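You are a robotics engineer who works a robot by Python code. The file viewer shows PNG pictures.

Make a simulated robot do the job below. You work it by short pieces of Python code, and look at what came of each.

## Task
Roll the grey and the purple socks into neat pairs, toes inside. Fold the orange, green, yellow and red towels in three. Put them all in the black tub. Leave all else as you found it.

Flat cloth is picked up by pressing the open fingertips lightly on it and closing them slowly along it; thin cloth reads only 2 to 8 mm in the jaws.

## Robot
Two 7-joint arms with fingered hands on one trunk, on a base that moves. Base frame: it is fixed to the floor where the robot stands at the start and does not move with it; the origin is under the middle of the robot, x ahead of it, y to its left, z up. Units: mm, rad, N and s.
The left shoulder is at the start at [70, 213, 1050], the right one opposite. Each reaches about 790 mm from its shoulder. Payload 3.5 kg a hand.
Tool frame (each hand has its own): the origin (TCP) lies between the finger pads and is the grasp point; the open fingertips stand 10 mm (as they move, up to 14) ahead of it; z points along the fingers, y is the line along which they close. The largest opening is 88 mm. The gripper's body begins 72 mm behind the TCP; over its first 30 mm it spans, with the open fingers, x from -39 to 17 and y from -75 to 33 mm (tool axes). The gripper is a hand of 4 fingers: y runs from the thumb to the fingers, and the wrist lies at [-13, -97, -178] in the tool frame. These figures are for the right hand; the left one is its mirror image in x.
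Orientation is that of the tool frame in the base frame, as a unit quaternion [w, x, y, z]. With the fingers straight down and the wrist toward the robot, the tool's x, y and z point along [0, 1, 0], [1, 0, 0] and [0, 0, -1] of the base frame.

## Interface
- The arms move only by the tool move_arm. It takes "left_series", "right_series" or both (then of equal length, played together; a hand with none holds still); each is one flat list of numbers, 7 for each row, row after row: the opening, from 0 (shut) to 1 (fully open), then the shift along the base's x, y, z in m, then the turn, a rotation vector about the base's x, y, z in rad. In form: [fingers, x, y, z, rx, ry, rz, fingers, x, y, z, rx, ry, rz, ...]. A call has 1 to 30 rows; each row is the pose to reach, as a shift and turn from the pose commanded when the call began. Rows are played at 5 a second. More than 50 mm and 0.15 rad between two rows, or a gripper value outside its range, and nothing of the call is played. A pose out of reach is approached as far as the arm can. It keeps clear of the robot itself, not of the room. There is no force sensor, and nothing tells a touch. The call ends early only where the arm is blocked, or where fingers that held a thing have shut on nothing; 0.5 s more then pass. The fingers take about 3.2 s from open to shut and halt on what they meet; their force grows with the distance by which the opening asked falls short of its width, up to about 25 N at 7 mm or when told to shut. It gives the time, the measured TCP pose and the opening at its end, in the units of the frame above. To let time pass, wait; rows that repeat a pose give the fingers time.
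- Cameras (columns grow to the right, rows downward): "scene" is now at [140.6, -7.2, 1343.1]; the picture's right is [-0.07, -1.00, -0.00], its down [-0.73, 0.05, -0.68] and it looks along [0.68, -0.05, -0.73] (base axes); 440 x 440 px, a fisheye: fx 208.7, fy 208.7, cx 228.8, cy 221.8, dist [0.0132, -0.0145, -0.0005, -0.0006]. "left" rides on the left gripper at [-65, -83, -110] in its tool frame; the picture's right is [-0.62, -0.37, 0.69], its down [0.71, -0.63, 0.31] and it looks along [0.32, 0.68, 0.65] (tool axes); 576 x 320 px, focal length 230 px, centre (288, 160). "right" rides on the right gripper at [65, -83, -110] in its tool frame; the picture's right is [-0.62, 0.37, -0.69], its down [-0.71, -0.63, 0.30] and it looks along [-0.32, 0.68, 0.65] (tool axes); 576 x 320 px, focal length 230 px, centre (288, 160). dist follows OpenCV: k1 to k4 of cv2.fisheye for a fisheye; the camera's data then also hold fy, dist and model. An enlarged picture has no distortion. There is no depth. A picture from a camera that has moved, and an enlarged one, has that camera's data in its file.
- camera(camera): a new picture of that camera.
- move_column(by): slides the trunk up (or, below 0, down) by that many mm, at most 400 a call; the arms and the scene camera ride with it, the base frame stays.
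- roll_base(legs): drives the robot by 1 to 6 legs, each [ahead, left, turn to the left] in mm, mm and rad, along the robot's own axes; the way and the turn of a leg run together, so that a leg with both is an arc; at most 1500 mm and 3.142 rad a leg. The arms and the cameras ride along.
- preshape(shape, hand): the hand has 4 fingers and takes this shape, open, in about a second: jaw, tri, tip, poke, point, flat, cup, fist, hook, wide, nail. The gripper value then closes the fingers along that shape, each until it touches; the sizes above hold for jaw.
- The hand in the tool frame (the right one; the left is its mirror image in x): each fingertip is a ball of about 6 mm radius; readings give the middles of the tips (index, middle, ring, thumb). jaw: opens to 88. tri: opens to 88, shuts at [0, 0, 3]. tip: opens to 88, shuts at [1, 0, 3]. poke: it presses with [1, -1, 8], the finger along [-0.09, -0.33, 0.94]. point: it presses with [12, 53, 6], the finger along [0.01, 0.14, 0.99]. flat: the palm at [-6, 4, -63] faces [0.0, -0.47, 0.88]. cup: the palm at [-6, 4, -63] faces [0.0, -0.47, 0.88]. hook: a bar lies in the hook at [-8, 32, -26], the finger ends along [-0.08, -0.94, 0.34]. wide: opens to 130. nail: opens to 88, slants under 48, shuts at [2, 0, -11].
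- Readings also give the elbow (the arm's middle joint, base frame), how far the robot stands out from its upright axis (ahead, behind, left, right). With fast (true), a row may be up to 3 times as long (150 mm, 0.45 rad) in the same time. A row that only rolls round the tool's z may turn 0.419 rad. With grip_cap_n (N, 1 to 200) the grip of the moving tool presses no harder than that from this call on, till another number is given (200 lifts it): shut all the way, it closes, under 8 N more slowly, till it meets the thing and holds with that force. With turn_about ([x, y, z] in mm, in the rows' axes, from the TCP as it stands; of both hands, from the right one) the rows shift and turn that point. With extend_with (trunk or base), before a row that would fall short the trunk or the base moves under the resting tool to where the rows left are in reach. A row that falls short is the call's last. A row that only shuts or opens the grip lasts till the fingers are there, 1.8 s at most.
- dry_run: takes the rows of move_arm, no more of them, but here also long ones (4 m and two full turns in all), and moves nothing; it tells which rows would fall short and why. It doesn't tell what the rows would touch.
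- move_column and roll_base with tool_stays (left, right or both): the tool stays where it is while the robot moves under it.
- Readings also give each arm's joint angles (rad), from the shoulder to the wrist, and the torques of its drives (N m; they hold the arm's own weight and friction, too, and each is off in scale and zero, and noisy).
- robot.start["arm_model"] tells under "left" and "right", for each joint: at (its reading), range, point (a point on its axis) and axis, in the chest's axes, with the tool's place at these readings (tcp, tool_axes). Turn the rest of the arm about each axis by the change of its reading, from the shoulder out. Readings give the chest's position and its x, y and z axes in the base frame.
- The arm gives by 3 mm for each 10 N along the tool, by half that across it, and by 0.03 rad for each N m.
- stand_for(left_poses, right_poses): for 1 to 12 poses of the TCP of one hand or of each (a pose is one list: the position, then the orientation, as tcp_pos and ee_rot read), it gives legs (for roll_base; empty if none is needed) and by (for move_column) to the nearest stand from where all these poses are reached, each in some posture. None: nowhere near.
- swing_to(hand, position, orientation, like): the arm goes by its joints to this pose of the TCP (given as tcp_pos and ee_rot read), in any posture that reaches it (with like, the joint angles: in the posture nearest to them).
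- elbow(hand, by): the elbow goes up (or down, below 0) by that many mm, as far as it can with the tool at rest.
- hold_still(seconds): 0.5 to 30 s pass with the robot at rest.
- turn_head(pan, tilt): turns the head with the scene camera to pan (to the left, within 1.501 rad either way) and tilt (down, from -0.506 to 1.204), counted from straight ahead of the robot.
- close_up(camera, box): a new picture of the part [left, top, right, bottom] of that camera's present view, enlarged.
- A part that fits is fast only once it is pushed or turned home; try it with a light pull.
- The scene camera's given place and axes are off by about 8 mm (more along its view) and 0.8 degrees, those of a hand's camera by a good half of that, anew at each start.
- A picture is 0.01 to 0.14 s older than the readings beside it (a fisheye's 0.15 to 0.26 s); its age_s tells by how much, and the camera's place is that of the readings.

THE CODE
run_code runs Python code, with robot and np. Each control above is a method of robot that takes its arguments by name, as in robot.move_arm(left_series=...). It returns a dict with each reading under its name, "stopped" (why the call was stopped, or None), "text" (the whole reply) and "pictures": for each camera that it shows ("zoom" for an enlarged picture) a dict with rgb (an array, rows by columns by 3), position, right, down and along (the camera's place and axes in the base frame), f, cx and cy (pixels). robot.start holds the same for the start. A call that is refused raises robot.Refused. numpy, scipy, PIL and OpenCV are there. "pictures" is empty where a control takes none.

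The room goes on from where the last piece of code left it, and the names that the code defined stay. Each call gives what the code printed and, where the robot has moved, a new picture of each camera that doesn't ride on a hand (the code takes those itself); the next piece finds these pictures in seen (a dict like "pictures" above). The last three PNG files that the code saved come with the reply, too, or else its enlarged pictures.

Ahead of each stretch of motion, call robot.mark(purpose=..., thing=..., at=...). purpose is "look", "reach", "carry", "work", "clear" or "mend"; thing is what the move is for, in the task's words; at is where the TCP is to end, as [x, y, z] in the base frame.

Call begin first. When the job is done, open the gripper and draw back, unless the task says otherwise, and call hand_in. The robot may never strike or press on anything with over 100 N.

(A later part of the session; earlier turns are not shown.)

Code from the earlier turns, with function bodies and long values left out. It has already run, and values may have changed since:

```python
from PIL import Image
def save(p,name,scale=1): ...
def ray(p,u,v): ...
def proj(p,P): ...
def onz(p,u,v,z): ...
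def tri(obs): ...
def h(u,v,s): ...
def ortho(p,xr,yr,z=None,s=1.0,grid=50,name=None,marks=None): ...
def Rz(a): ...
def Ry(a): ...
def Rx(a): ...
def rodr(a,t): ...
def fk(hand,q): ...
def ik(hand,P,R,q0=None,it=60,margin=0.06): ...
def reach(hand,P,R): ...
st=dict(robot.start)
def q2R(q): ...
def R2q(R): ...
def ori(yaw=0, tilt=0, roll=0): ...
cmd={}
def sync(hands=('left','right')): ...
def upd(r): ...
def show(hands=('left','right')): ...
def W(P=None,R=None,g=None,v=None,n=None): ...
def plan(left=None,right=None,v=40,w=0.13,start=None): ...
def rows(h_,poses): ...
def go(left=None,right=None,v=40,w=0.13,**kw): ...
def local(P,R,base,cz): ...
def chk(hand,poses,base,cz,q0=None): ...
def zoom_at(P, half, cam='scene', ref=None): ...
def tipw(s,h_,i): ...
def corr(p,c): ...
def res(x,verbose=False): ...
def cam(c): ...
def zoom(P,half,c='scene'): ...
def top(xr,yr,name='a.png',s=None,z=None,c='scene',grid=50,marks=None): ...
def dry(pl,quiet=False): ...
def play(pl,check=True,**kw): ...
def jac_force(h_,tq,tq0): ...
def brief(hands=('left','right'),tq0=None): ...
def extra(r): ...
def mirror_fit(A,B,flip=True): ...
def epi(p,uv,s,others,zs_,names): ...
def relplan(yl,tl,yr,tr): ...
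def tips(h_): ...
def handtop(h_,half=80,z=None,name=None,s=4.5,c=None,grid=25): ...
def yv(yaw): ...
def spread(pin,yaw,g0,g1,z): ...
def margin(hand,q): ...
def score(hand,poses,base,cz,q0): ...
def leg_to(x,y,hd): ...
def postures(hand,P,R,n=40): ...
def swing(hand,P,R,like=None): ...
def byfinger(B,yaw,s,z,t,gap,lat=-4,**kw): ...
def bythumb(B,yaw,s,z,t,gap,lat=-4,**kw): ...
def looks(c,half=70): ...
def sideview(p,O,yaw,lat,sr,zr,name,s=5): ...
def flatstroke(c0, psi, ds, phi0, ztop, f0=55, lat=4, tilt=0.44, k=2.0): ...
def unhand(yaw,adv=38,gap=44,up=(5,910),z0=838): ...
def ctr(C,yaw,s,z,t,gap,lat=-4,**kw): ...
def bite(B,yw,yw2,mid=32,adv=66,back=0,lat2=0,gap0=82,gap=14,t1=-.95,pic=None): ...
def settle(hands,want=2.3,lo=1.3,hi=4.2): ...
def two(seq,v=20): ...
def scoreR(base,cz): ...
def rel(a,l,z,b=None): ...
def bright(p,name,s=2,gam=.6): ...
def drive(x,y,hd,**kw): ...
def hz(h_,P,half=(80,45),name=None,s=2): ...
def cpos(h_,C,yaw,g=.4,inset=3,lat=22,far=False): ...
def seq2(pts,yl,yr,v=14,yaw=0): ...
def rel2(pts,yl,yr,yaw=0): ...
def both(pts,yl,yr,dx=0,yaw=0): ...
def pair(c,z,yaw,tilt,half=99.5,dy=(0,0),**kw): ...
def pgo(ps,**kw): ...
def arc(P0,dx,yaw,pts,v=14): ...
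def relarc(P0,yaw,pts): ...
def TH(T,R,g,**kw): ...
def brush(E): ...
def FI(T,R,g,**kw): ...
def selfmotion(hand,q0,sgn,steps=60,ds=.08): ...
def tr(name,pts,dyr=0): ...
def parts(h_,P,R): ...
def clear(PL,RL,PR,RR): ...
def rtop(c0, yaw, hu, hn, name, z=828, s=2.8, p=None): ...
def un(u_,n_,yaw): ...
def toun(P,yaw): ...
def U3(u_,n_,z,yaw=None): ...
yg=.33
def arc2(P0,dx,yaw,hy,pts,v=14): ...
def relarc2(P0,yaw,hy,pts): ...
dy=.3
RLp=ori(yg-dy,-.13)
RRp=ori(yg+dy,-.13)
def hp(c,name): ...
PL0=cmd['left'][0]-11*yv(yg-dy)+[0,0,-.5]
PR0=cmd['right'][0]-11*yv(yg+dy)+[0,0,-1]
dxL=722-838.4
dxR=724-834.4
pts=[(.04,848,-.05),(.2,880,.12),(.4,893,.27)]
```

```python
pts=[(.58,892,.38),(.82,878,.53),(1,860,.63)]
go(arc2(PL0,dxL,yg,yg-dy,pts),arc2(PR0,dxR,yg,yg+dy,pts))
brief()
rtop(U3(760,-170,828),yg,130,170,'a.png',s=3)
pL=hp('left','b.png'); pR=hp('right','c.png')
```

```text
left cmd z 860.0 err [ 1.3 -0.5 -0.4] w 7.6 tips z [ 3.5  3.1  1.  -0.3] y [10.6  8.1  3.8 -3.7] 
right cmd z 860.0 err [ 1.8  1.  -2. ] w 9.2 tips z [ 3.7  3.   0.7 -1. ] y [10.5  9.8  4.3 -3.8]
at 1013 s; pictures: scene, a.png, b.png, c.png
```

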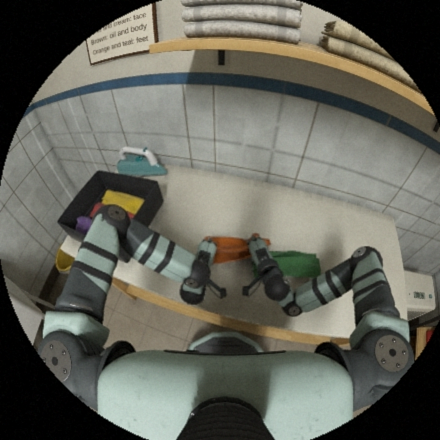

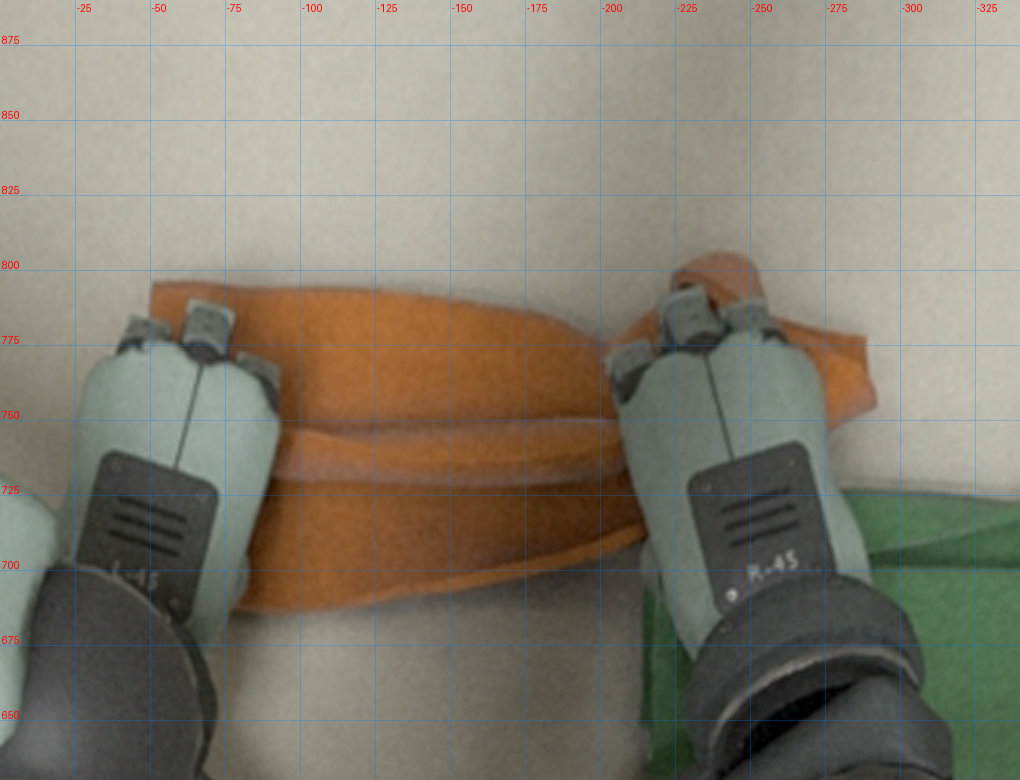

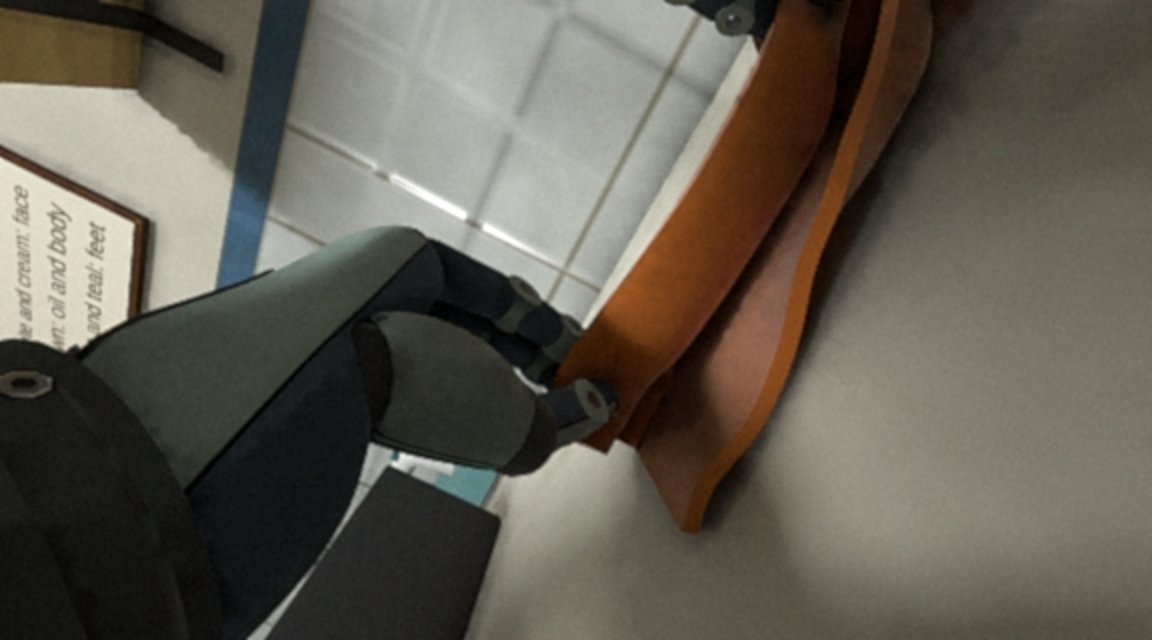

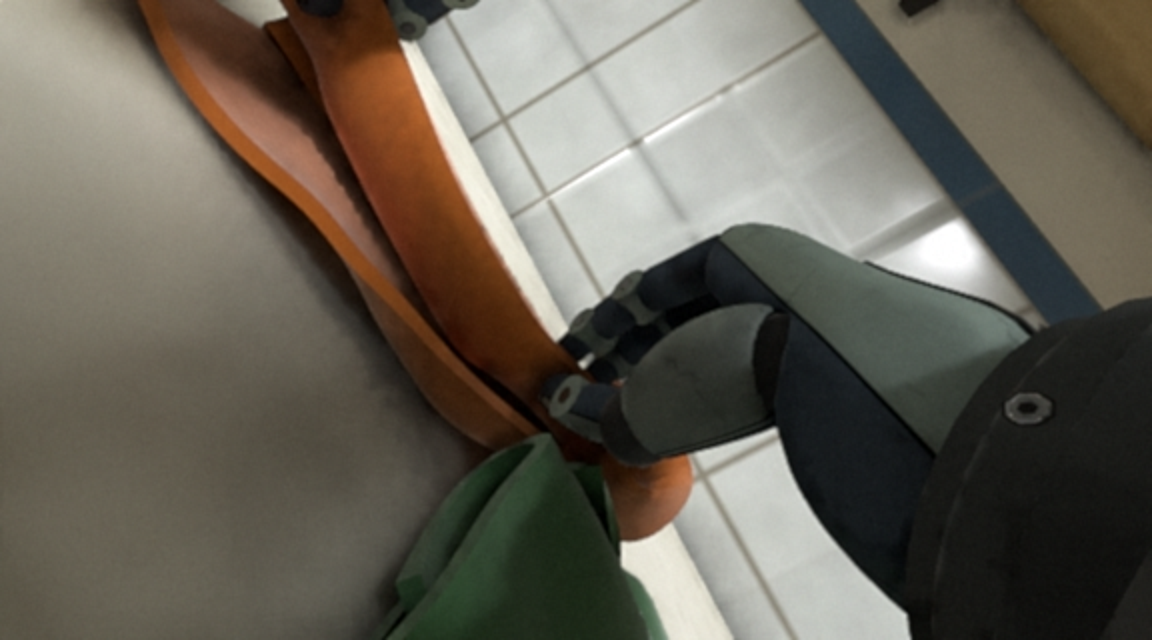

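```python
PL1=cmd['left'][0].copy(); PR1=cmd['right'][0].copy()
go(relarc2(PL1,yg,yg-dy,[(-18,852,.65,0,3),(-20,852,.65,.25,4)]),relarc2(PR1,yg,yg+dy,[(-8,860,.65,0,3),(-10,860,.65,.25,4)]))
robot.mark(purpose="clear",thing="orange towel",at=list(map(float,U3(740,-330,940))))
go(relarc2(PL1,yg,yg-dy,[(-40,872,.65,.3,3)])+[W(U3(705,0,935),ori(yg-.5,.25),.5)],relarc2(PR1,yg,yg+dy,[(-28,884,.65,.3,3)])+[W(U3(725,-340,945),ori(yg+.6,.25),.5)])
brief()
rtop(U3(740,-200,828),yg,130,190,'a.png',s=3)
pL=hp('left','b.png'); pR=hp('right','c.png')
```

```text
left cmd z 935.0 err [ 0.9  0.6 -1.1] w 42.9 tips z [3.4 3.1 1.2 3.2] y [ 28.3  28.3  28.1 -29.3] 
right cmd z 945.0 err [ 1.3  1.4 -2. ] w 43.9 tips z [ 2.6  3.2 -0.5  2. ] y [ 28.5  27.9  28.3 -28.6]
at 1020 s; pictures: scene, a.png, b.png, c.png
```

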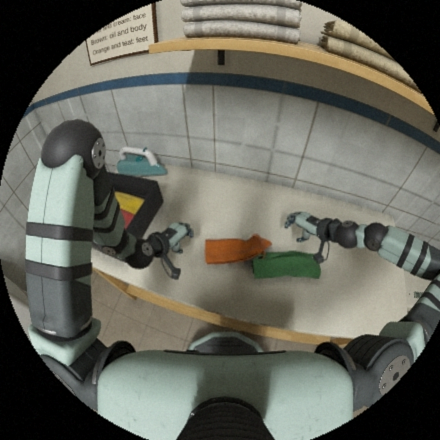

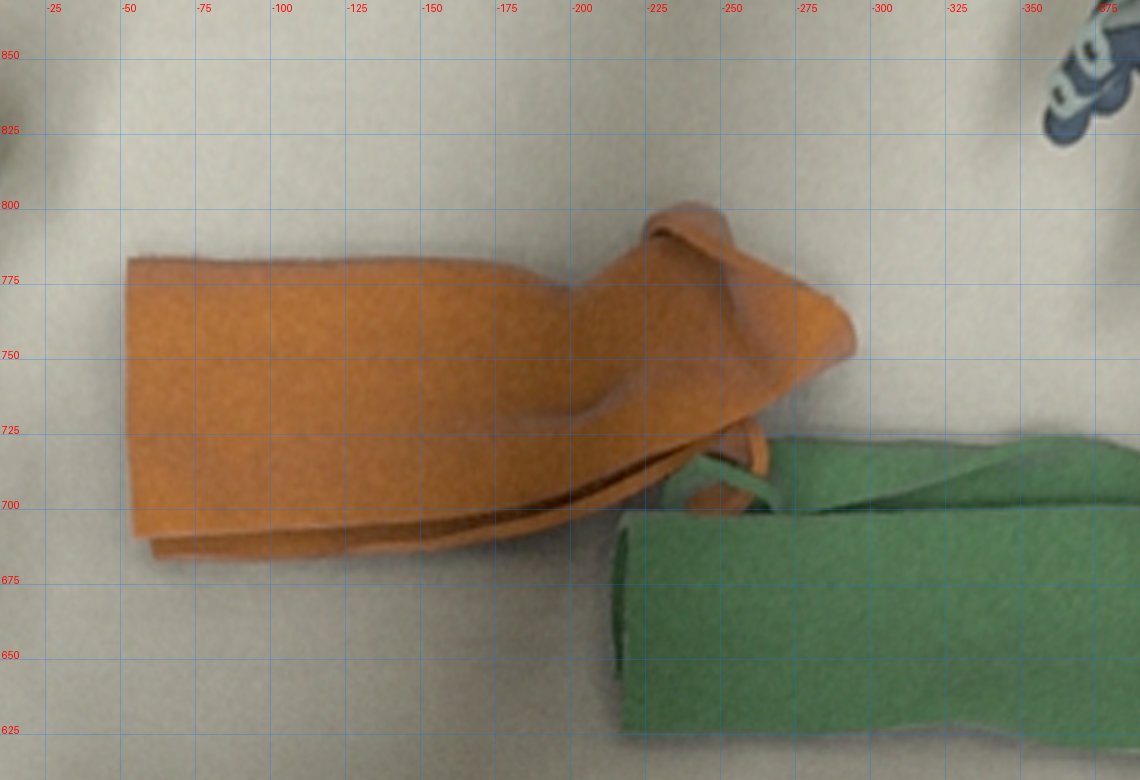

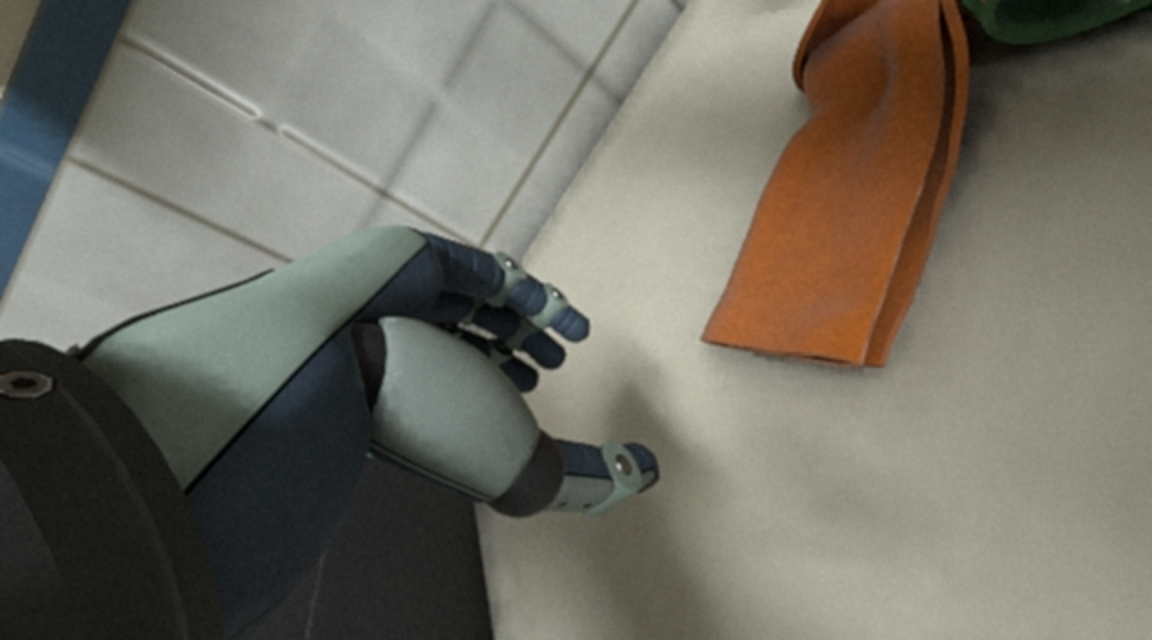

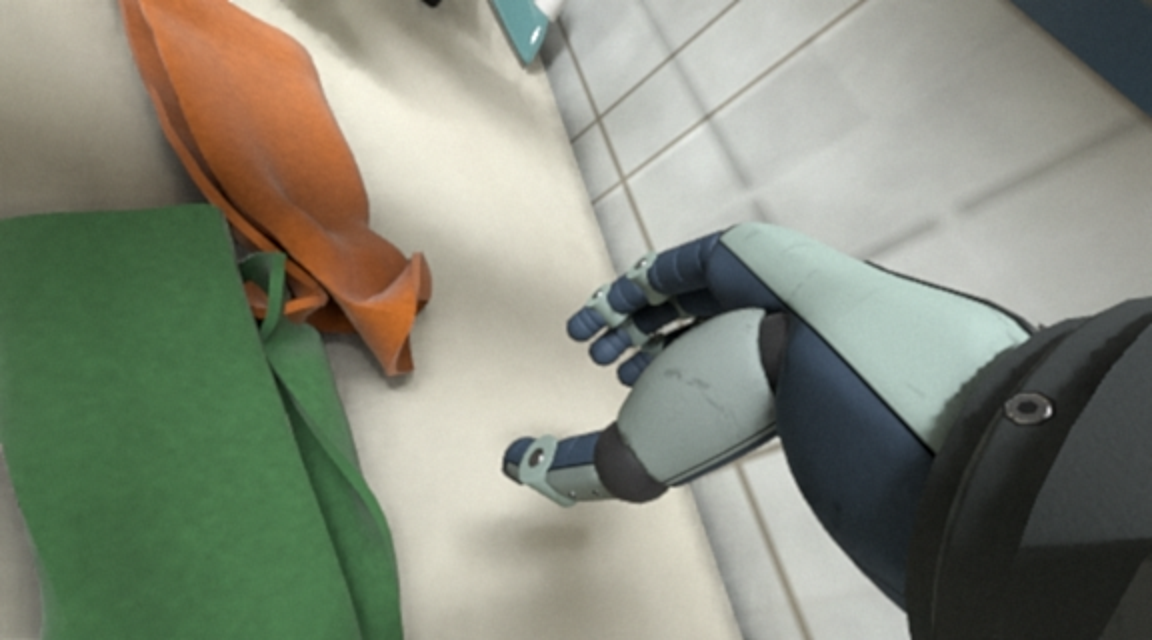

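```python
p=robot.close_up(camera='right',box=[85,80,245,200])['pictures']['zoom']; Image.fromarray(np.asarray(p['rgb']).astype(np.uint8)).resize((1067,800),Image.BICUBIC).save('a.png')
rtop(U3(750,-235,835),yg,75,85,'b.png',s=6,z=835)
p=robot.close_up(camera='left',box=[330,0,530,200])['pictures']['zoom']; Image.fromarray(np.asarray(p['rgb']).astype(np.uint8)).resize((900,900),Image.BICUBIC).save('c.png')
print({k:v for k,v in st.items() if 'joint' in k or 'elbow' in k or 'chest' in k})
```

```text
{'left_joint angles': [2.234, -0.063, -0.161, 2.323, -0.771, 0.806, -0.81], 'left_joint torques': [11.19, 0.44, -0.98, -0.32, -0.81, 0.36, 0.03], 'left_elbow': [523.0, 265.9, 1362.9], 'right_joint angles': [1.84, 1.281, 0.949, 2.126, 0.311, 0.206, -1.566], 'right_joint torques': [7.74, -2.12, 4.89, 1.29, -0.95, 0.05, -0.06], 'right_elbow': [588.1, -433.0, 1215.9], 'chest position': [279.1, -17.3, 1203.6], 'chest axes': [[0.9561, 0.293, -0.0029], [-0.293, 0.9561, 0.001], [0.003, -0.0001, 1.0]], "left joints allow a turn about the tool's z of": [2.443, 0.0], "right joints allow a turn about the tool's z of": [0.698, -2.793]}
at 1020 s; pictures: a.png, b.png, c.png
```

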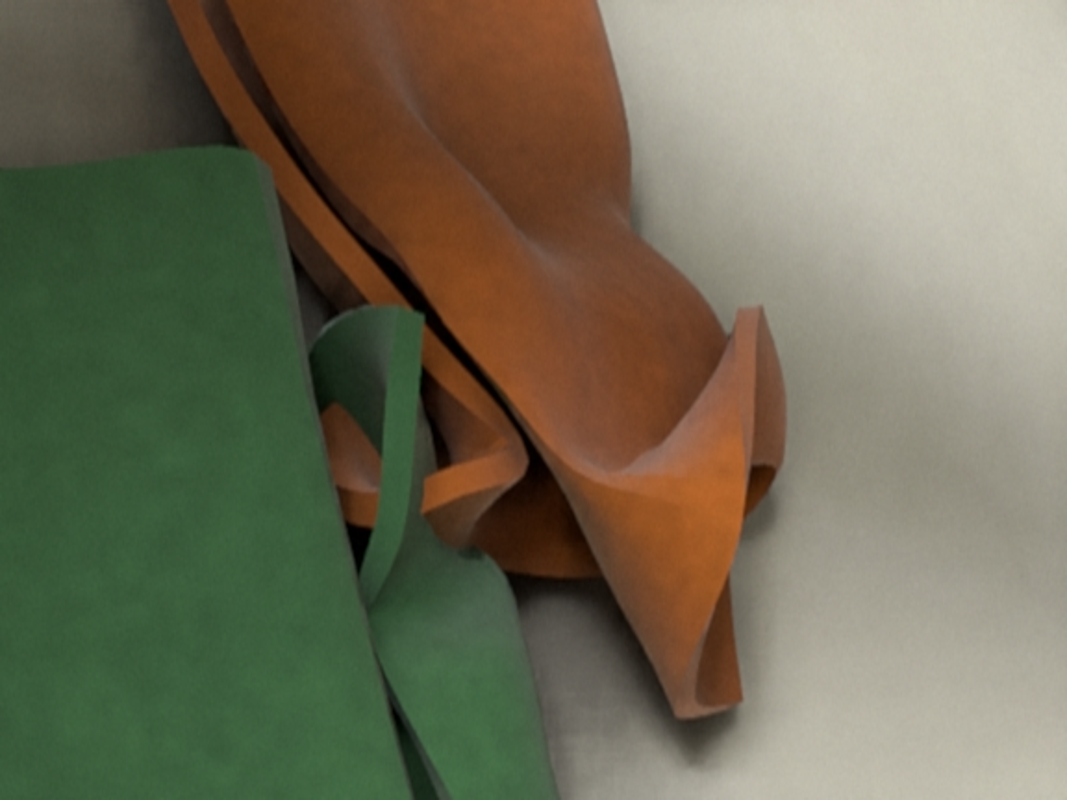

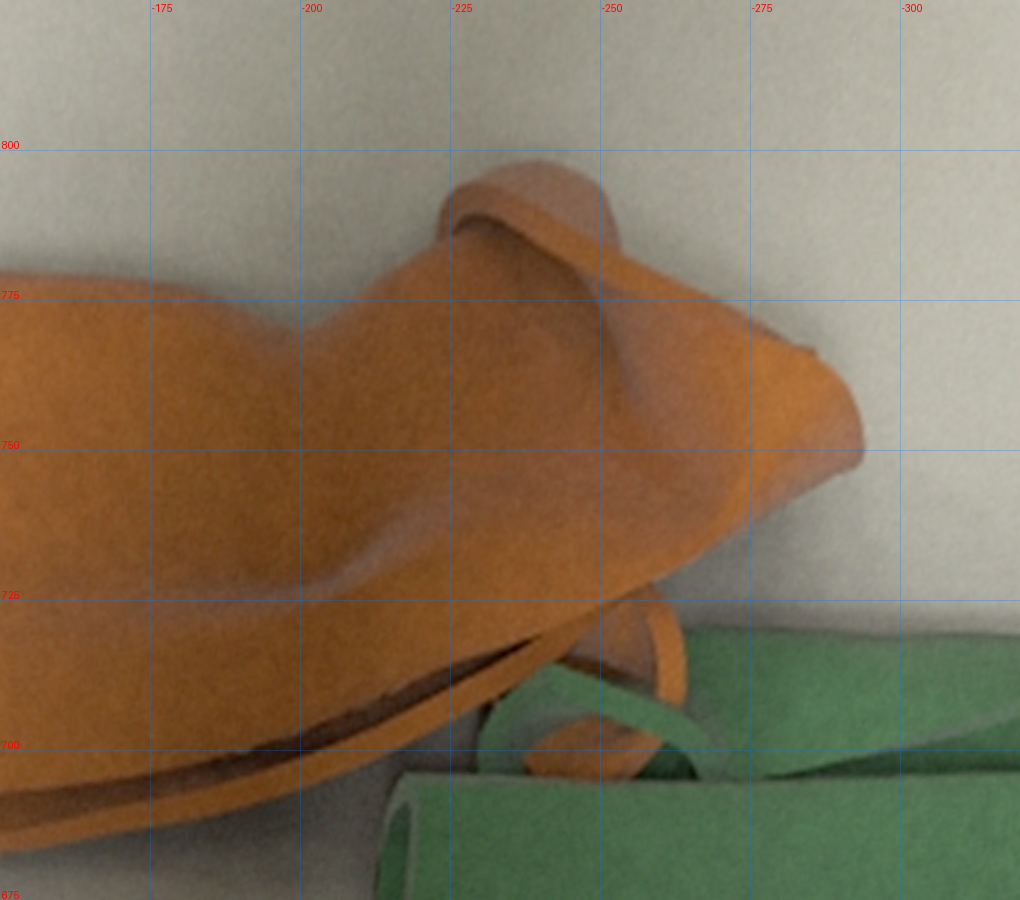

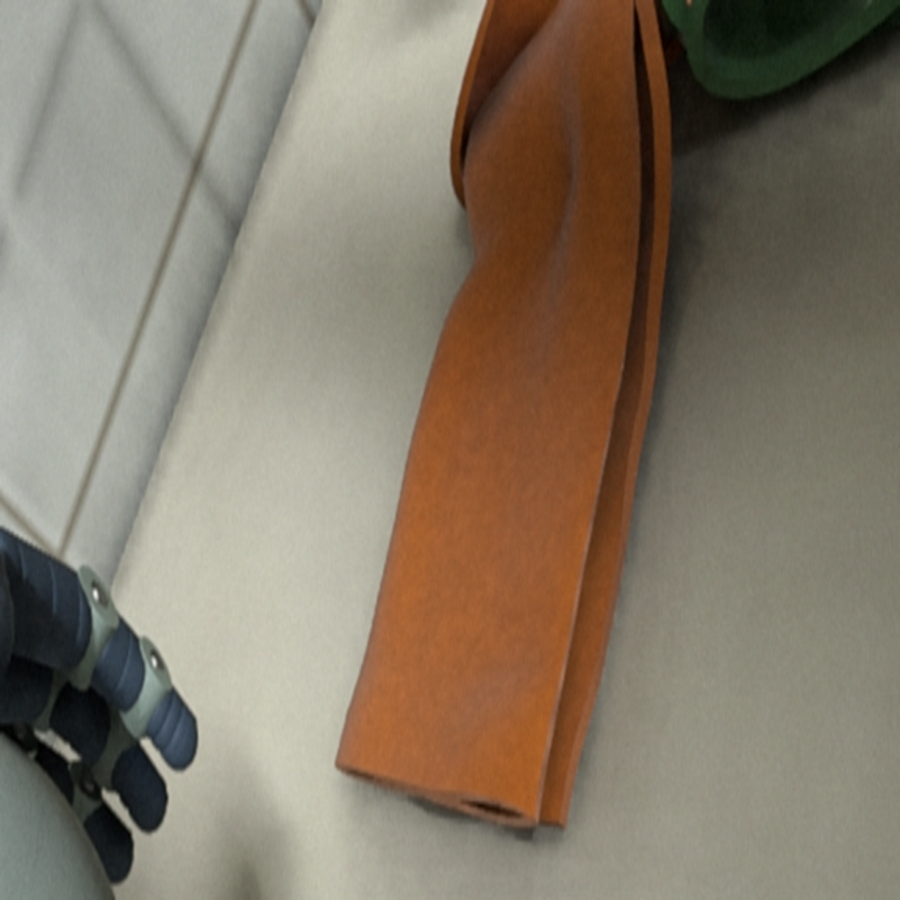

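```python
pR=cam('right'); pS=zoom(U3(750,-235,835),(90,90))
def rr(a,b): return (85+a/1067*160, 80+b/800*120)
def tri2(pa,uva,P):  # second ray: scene camera through apparent point P
    o1,d1=ray(pa,*uva); o2=np.array(pS['position'],float); d2=P-o2; d2/=np.linalg.norm(d2); d1=d1/np.linalg.norm(d1)
    A=np.c_[d1,-d2]; t=np.linalg.lstsq(A,o2-o1,rcond=None)[0]; a=o1+d1*t[0]; b=o2+d2*t[1]; m=(a+b)/2
    return np.round(np.r_[toun(m,yg),m[2]],1),round(float(np.linalg.norm(a-b)),1)
for nm,uv,q in [('cuff top',(750,308),(791,-229)),('tip',(680,715),(748,-293)),('green arch',(420,312),(713,-241)),('orange arch',(525,460),(727,-257)),('green corner',(255,150),(696,-217)),('kink',(630,215),(770,-201)),('cuff mid',(750,470),(777,-262))]:
    print(nm,tri2(pR,rr(*uv),U3(q[0],q[1],835)))
```

```text
cuff top (array([ 776.5, -224.4,  850. ]), 9.3)
tip (array([ 741.7, -290.2,  841.4]), 5.0)
green arch (array([ 705.2, -237.2,  858.8]), 7.6)
orange arch (array([ 720.4, -253.9,  850.9]), 3.1)
green corner (array([ 691.5, -214.4,  856.5]), 10.4)
kink (array([ 766.1, -200. ,  838.5]), 3.3)
cuff mid (array([ 762.1, -256.3,  852. ]), 8.5)
at 1020 s; pictures: 2028_zoom.png
```

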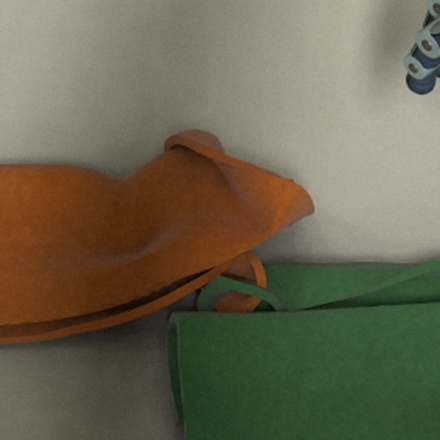

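```python
RLe=ori(yg-np.pi/2,.19); Rs=ori(yg+1.35,-.3)
L=[TH(U3(729,-42,880),RLe,.6),TH(U3(729,-42,850),RLe,.6,v=15)]
Rr=[FI(U3(757,-215,900),Rs,.5),FI(U3(757,-208,872),Rs,.5,v=15)]
pl=plan(L,Rr)
print(min(clear(a[0],a[1],b[0],b[1]) for a,b in zip(pl['left'],pl['right'])))
robot.mark(purpose="reach",thing="orange towel",at=list(map(float,U3(729,-74,835))))
play(pl); brief()
print({k:v for k,v in st.items() if 'joint angles' in k or 'elbow' in k or 'chest p' in k or 'allow' in k})
rtop(U3(740,-170,828),yg,130,190,'a.png',s=3)
pL=hp('left','b.png'); pR=hp('right','c.png')
def tu(h): return [np.round(np.r_[toun(t,yg),t[2]],1).tolist() for t in tips(h)]
print(tu('left'),tu('right'))
```

```text
(61, 5, 5)
left cmd z 859.1 err [ 1.1 -0.1 -1. ] w 51.8 tips z [3.1 2.8 1.4 2.4] y [ 31.6  31.2  32.7 -33.1] 
right cmd z 883.1 err [ 1.7  0.9 -2. ] w 43.9 tips z [ 2.6  3.2 -0.5  2. ] y [ 28.5  27.9  28.3 -28.6] 
{'left_joint angles': [1.85, -0.066, -0.168, 1.501, -1.028, -0.143, -1.236], 'left_elbow': [562.9, 278.1, 1256.9], 'right_joint angles': [1.812, 0.421, 0.92, 1.539, 0.677, -0.311, -1.749], 'right_elbow': [696.9, -214.9, 1252.9], 'chest position': [280.0, -16.2, 1203.3], "left joints allow a turn about the tool's z of": [2.269, -5.236], "right joints allow a turn about the tool's z of": [2.269, -2.094]}
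[[723.8, -105.4, 861.0], [739.0, -104.9, 861.2], [754.9, -106.0, 862.9], [729.7, -41.7, 849.5]] [[753.7, -206.0, 870.2], [767.7, -209.9, 869.8], [781.5, -211.5, 873.2], [746.9, -260.1, 887.7]]
at 1023 s; pictures: scene, a.png, b.png, c.png
```

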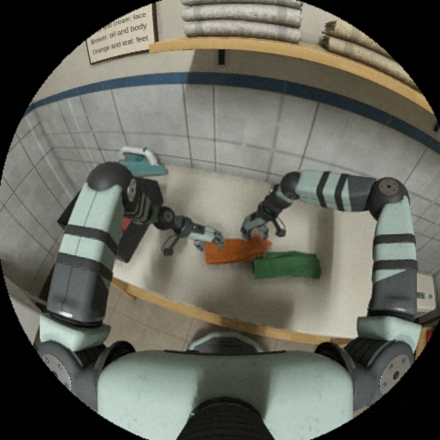

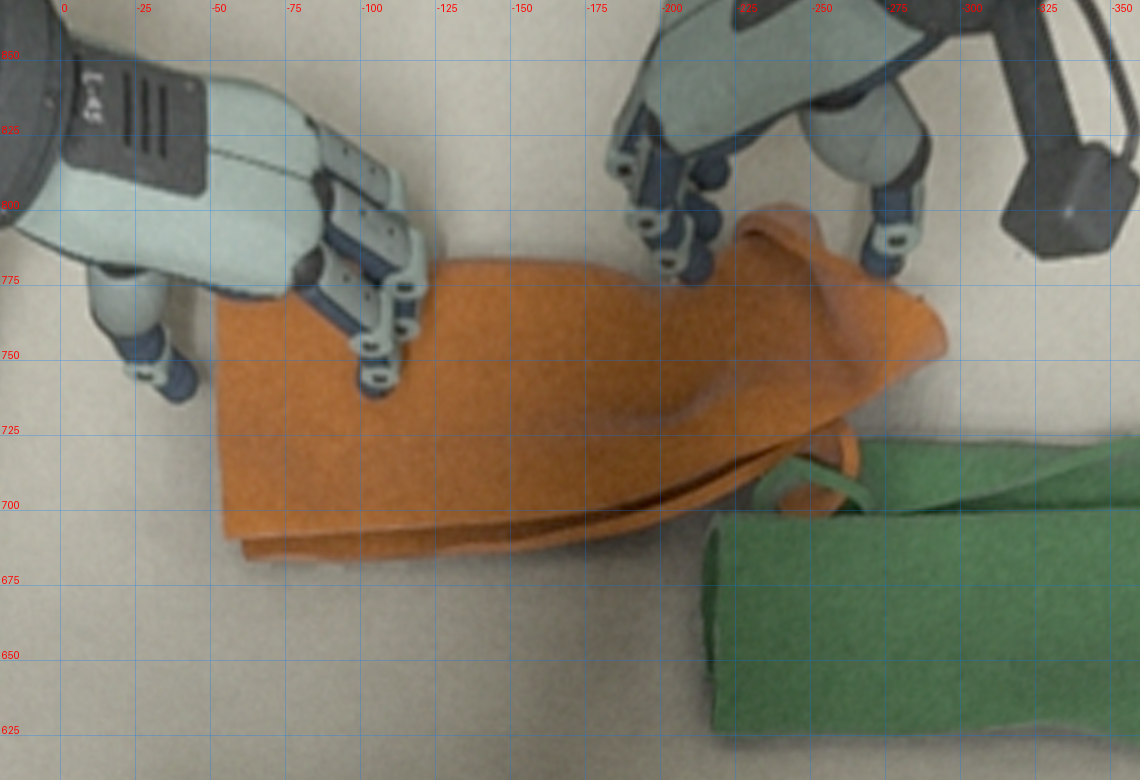

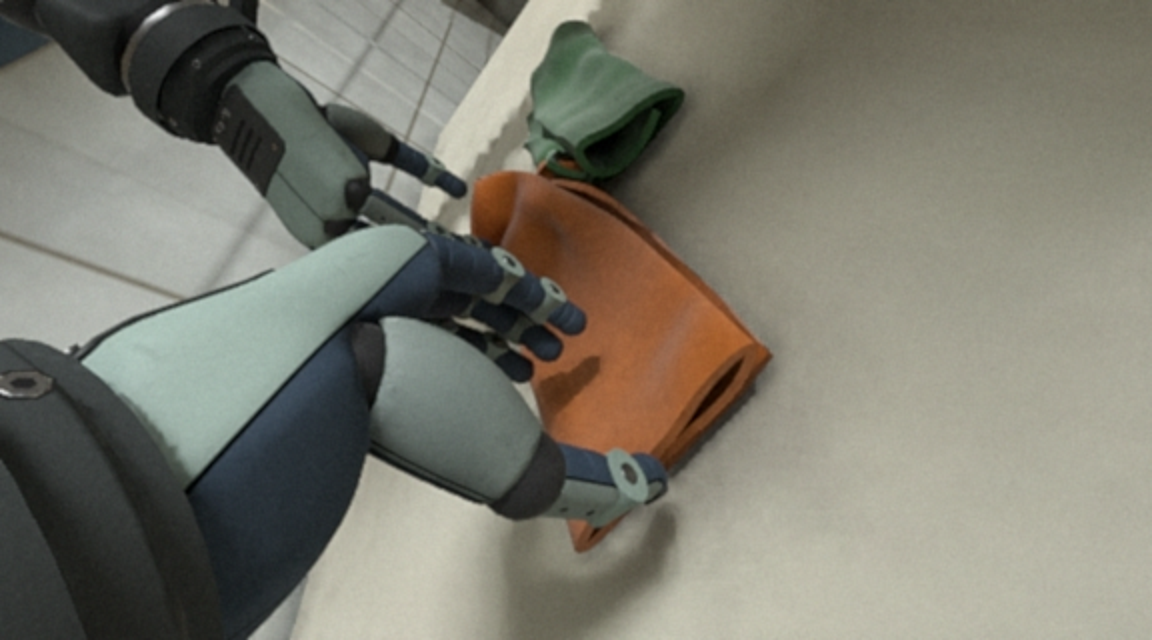

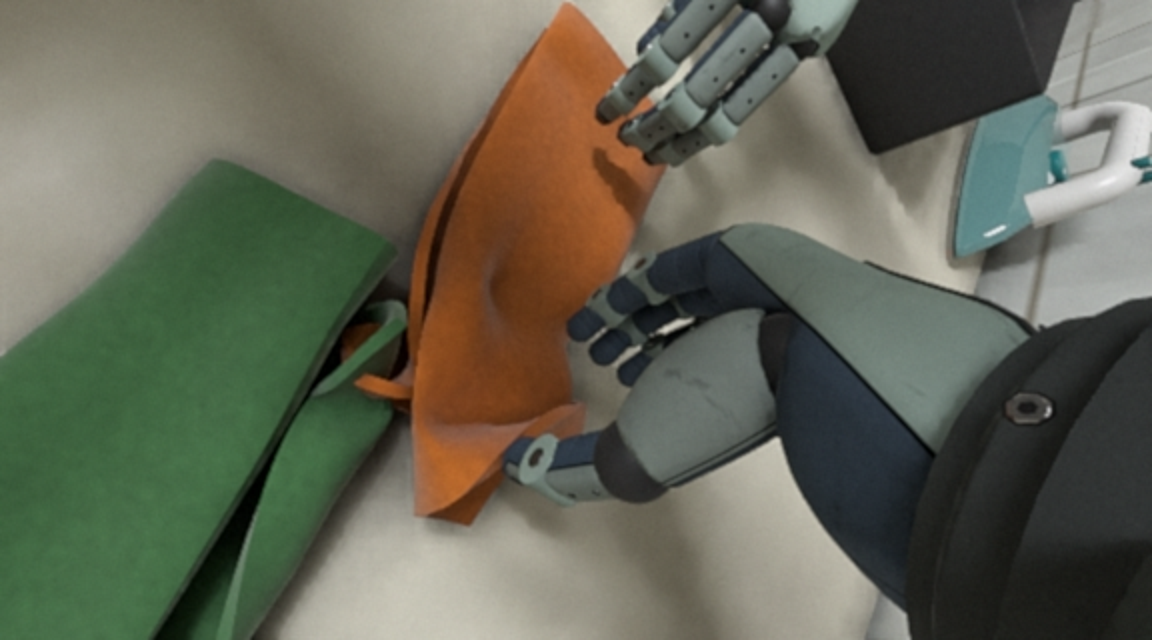

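```python
def cu(c,box,name,w=1000):
    p=robot.close_up(camera=c,box=box)['pictures']['zoom']; h=int(w*(box[3]-box[1])/(box[2]-box[0])); Image.fromarray(np.asarray(p['rgb']).astype(np.uint8)).resize((w,h),Image.BICUBIC).save(name)
cu('left',[260,150,410,290],'a.png',900)
cu('left',[230,0,370,130],'b.png',900)
for a,b,z in [(772,355,824),(752,342,836),(580,550,828),(690,445,820)]:
    print(np.round(toun(onz(pL,a/2,b/2,z),yg),1))
```

```text
[686.8 -64.4]
[686.8 -63.5]
[781.5 -55.9]
[727.6 -63.1]
at 1023 s; pictures: a.png, b.png
```

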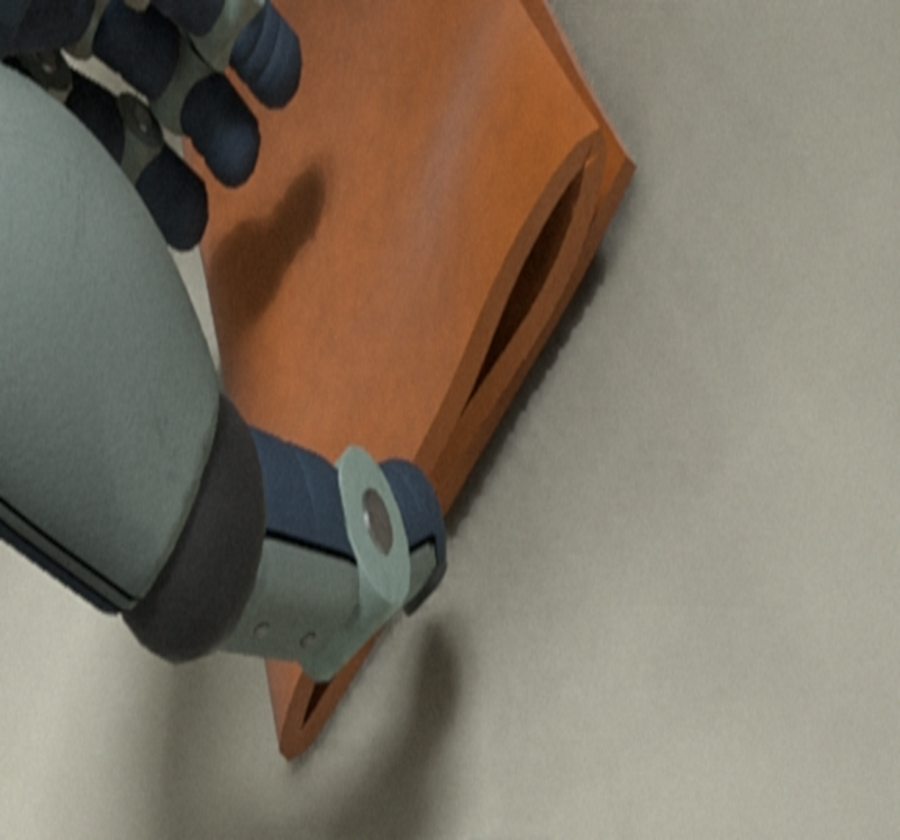

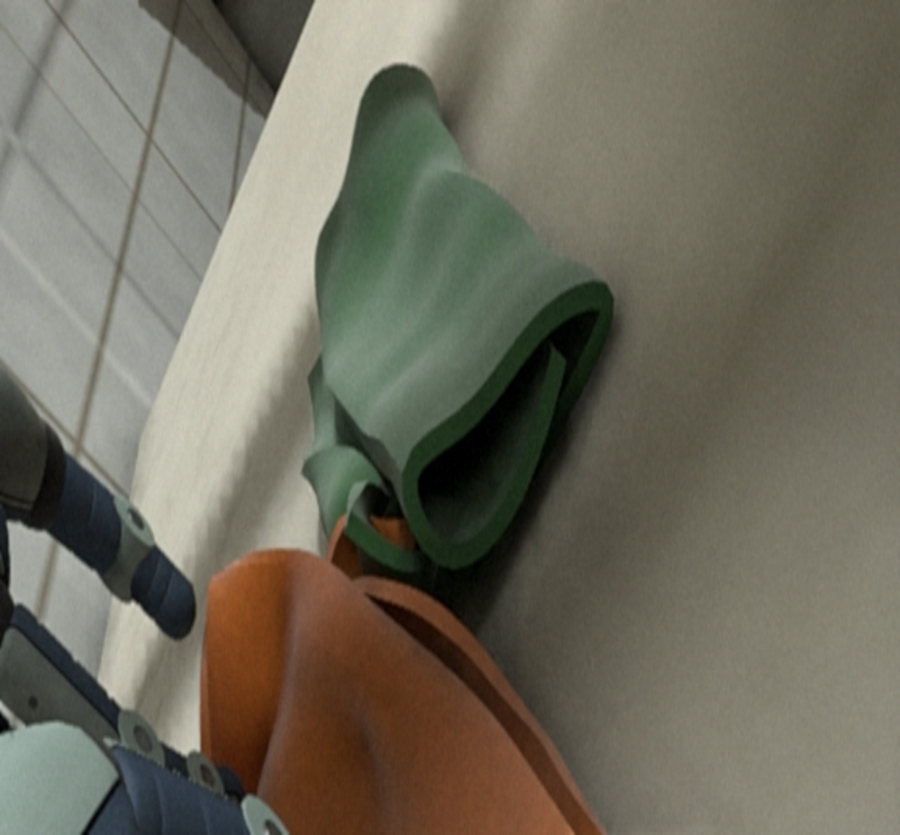

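```python
go([TH(U3(729,-46,834),RLe,.6,v=10),TH(U3(729,-46,825),RLe,.6,v=5)],[FI(U3(756,-208,858),Rs,.5,v=10),FI(U3(756,-210,848),Rs,.5,v=6)])
brief(); print(tu('left'),tu('right'))
cu('left',[240,120,440,300],'a.png',900)
pR=hp('right','c.png')
```

```text
left cmd z 834.1 err [ 1.4 -0.1  3.3] w 51.8 tips z [2.7 2.8 1.4 2.4] y [ 31.9  31.2  32.7 -33.4] 
right cmd z 859.1 err [ 1.6  1.6 -0.8] w 43.9 tips z [ 2.6  3.2 -0.5  2. ] y [ 28.5  27.9  28.3 -28.6] 
[[725.1, -109.7, 840.7], [739.2, -109.0, 840.5], [755.1, -110.1, 842.1], [730.3, -45.5, 828.8]] [[752.8, -207.3, 847.3], [766.8, -211.2, 846.9], [780.7, -212.8, 850.3], [746.0, -261.4, 864.9]]
at 1025 s; pictures: scene, a.png, c.png
```

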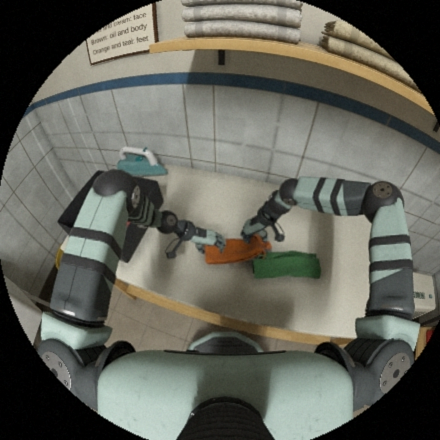

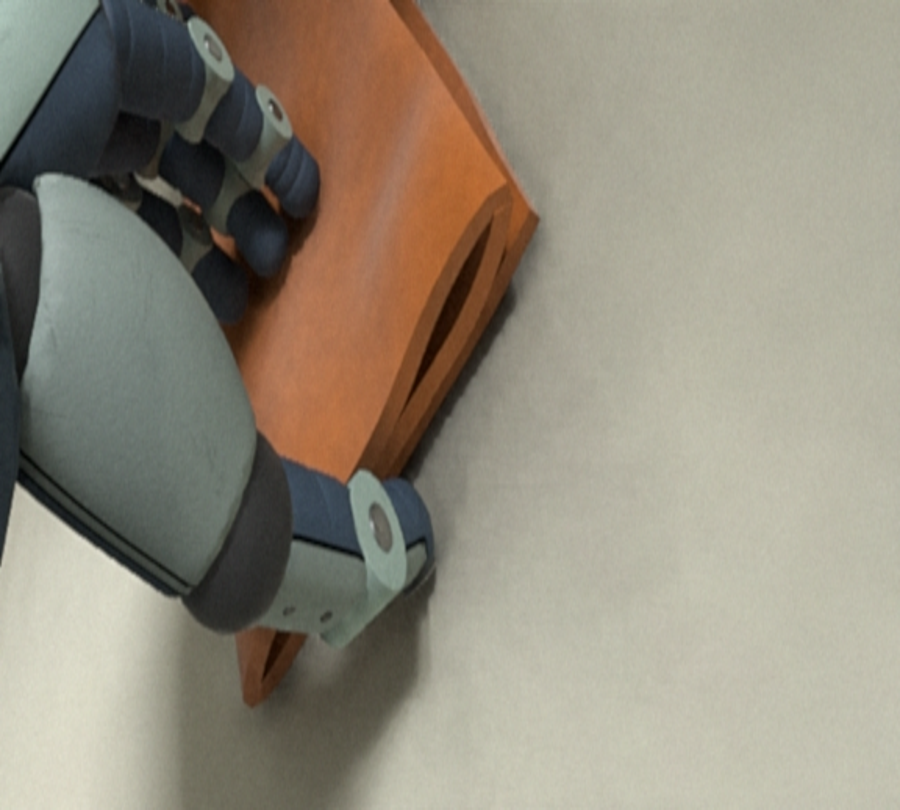

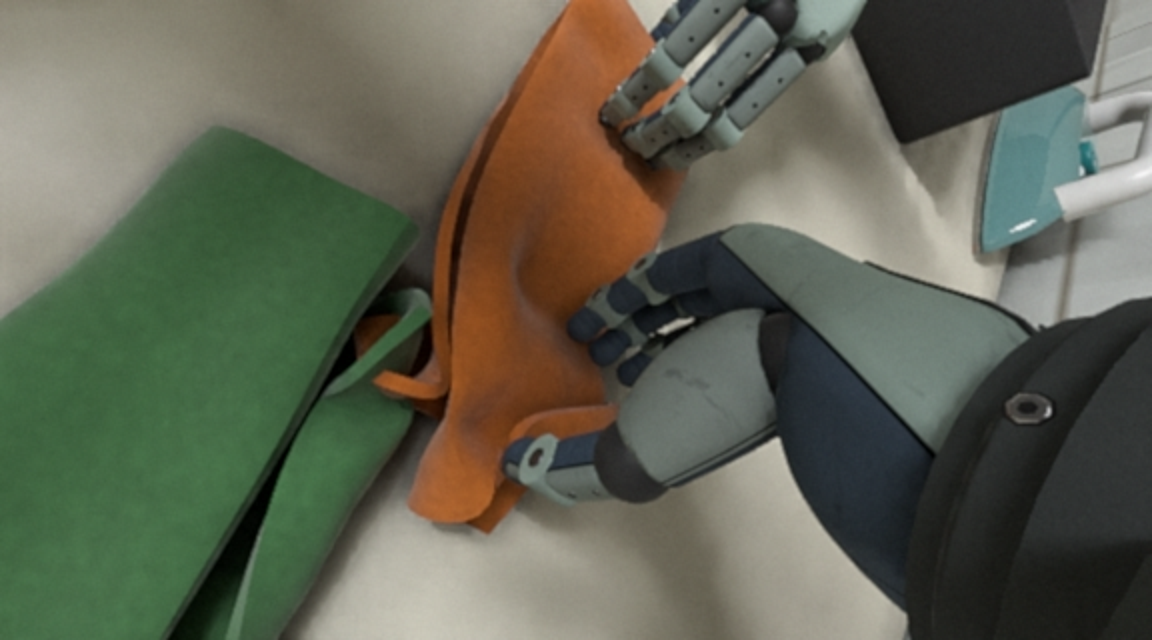

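```python
nn=U3(0,1,0)
PLe=cmd['left'][0]-10*nn+[0,0,-2]
go([W(PLe,None,0,n=11),W(n=3)],grip_cap_n=12)
brief(); print(tu('left'))
cu('left',[240,120,440,300],'a.png',900)
rtop(U3(740,-170,828),yg,130,190,'b.png',s=3)
pR=hp('right','c.png')
```

```text
left cmd z 832.1 err [1.5 0.3 3.5] w 18.9 tips z [2.9 2.  0.9 0.1] y [14.2 15.2 12.1 -6.6] 
right cmd z 859.1 err [ 1.4  1.5 -1. ] w 43.9 tips z [ 2.6  3.2 -0.5  2. ] y [ 28.5  27.9  28.3 -28.6] 
[[725.4, -101.9, 835.5], [739.9, -102.7, 836.6], [755.8, -99.4, 837.1], [728.3, -81.0, 834.2]]
at 1029 s; pictures: scene, a.png, b.png, c.png
```

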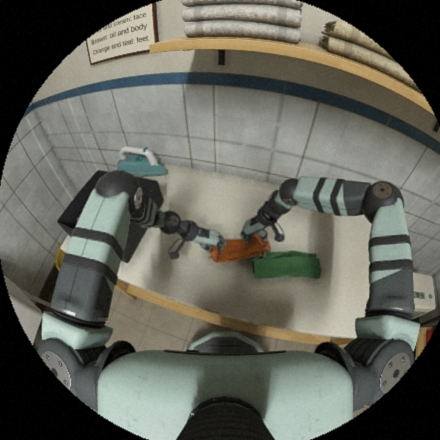

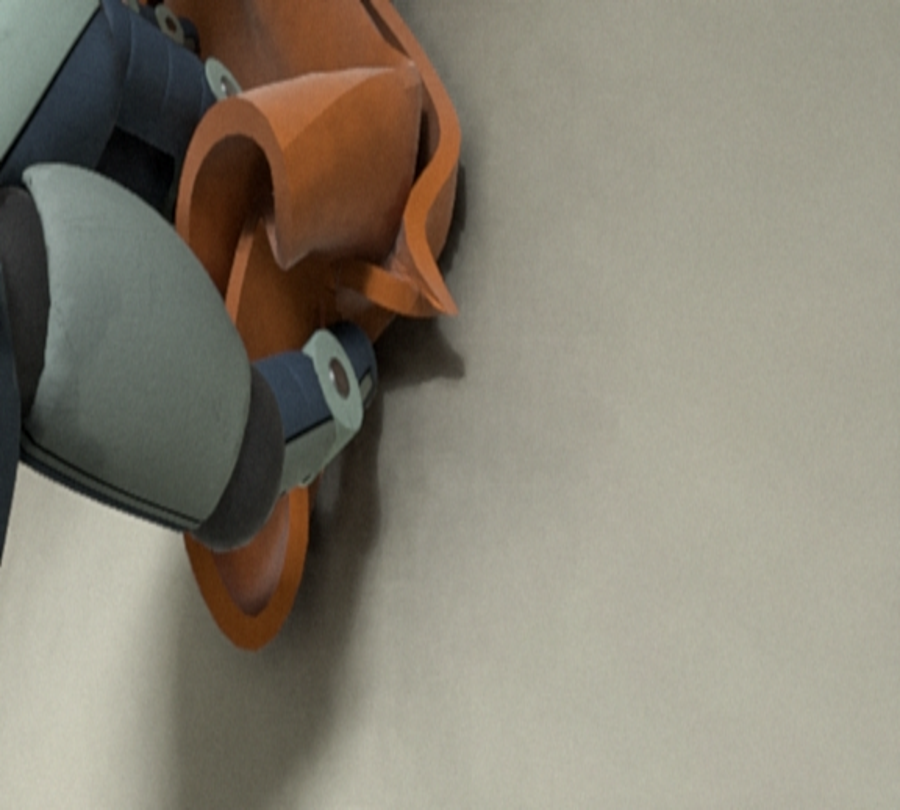

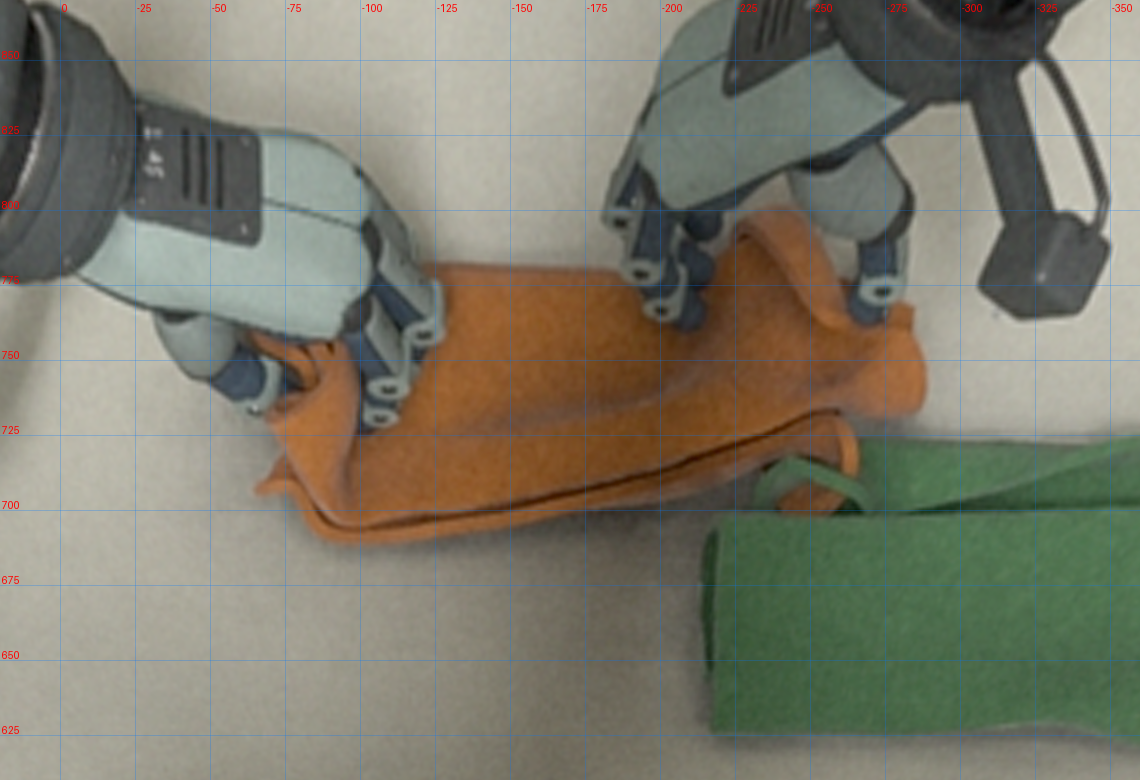

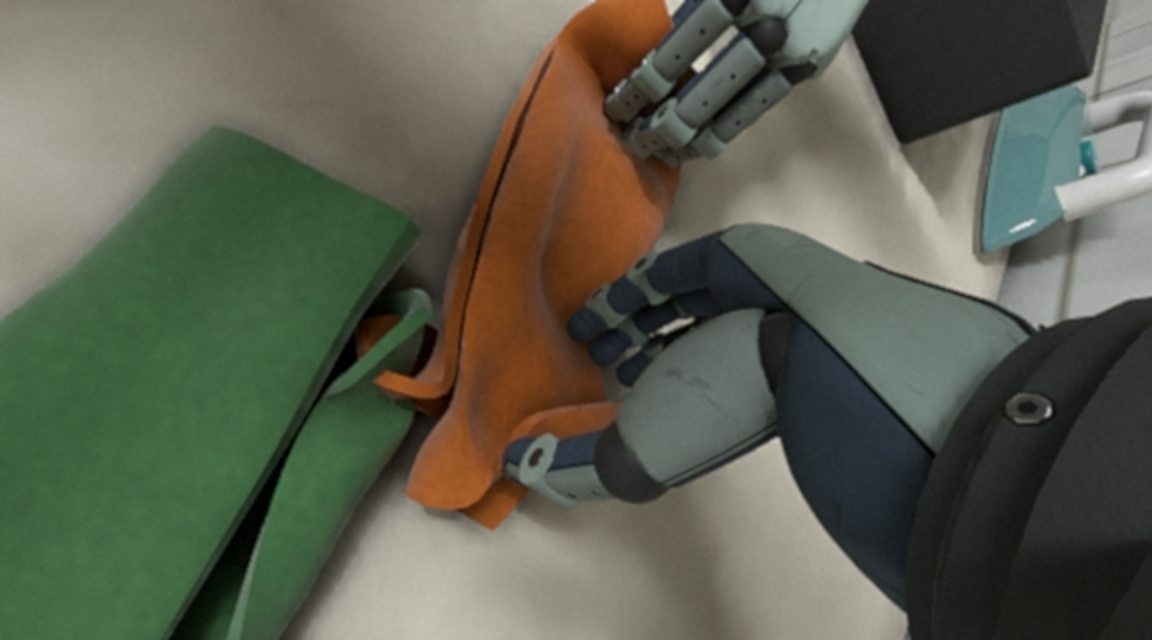

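```python
robot.mark(purpose="mend",thing="orange towel",at=list(map(float,U3(756,-290,855))))
L=[W(PLe+8*nn+[0,0,6],None,v=6),W(PLe+25*nn+[0,0,10],None,v=8),W(PLe+50*nn+[0,0,12],None,v=8)]
Rr=[FI(U3(758,-222,846),Rs,.5,v=6),FI(U3(760,-238,845),Rs,.5,v=8),FI(U3(760,-255,843),Rs,.5,v=8)]
go(L,Rr)
brief(); print(tu('left'),tu('right'))
cu('left',[240,120,440,300],'a.png',900)
rtop(U3(740,-170,828),yg,130,190,'b.png',s=3)
pR=hp('right','c.png')
```

```text
left cmd z 844.1 err [ 0.8  0.2 -0.6] w 11.5 tips z [2.8 2.9 1.7 0.8] y [12.3 13.2  9.  -4.7] 
right cmd z 854.1 err [ 1.6  0.8 -1.2] w 43.5 tips z [ 2.6  3.2 -0.5  2. ] y [ 28.5  27.2  28.3 -28.6] 
[[725.2, -49.9, 843.1], [739.5, -50.8, 843.1], [752.0, -46.3, 843.5], [729.0, -32.8, 841.8]] [[756.5, -253.0, 842.0], [769.9, -257.5, 841.8], [784.4, -258.5, 845.0], [749.7, -307.2, 859.5]]
at 1031 s; pictures: scene, a.png, b.png, c.png
```

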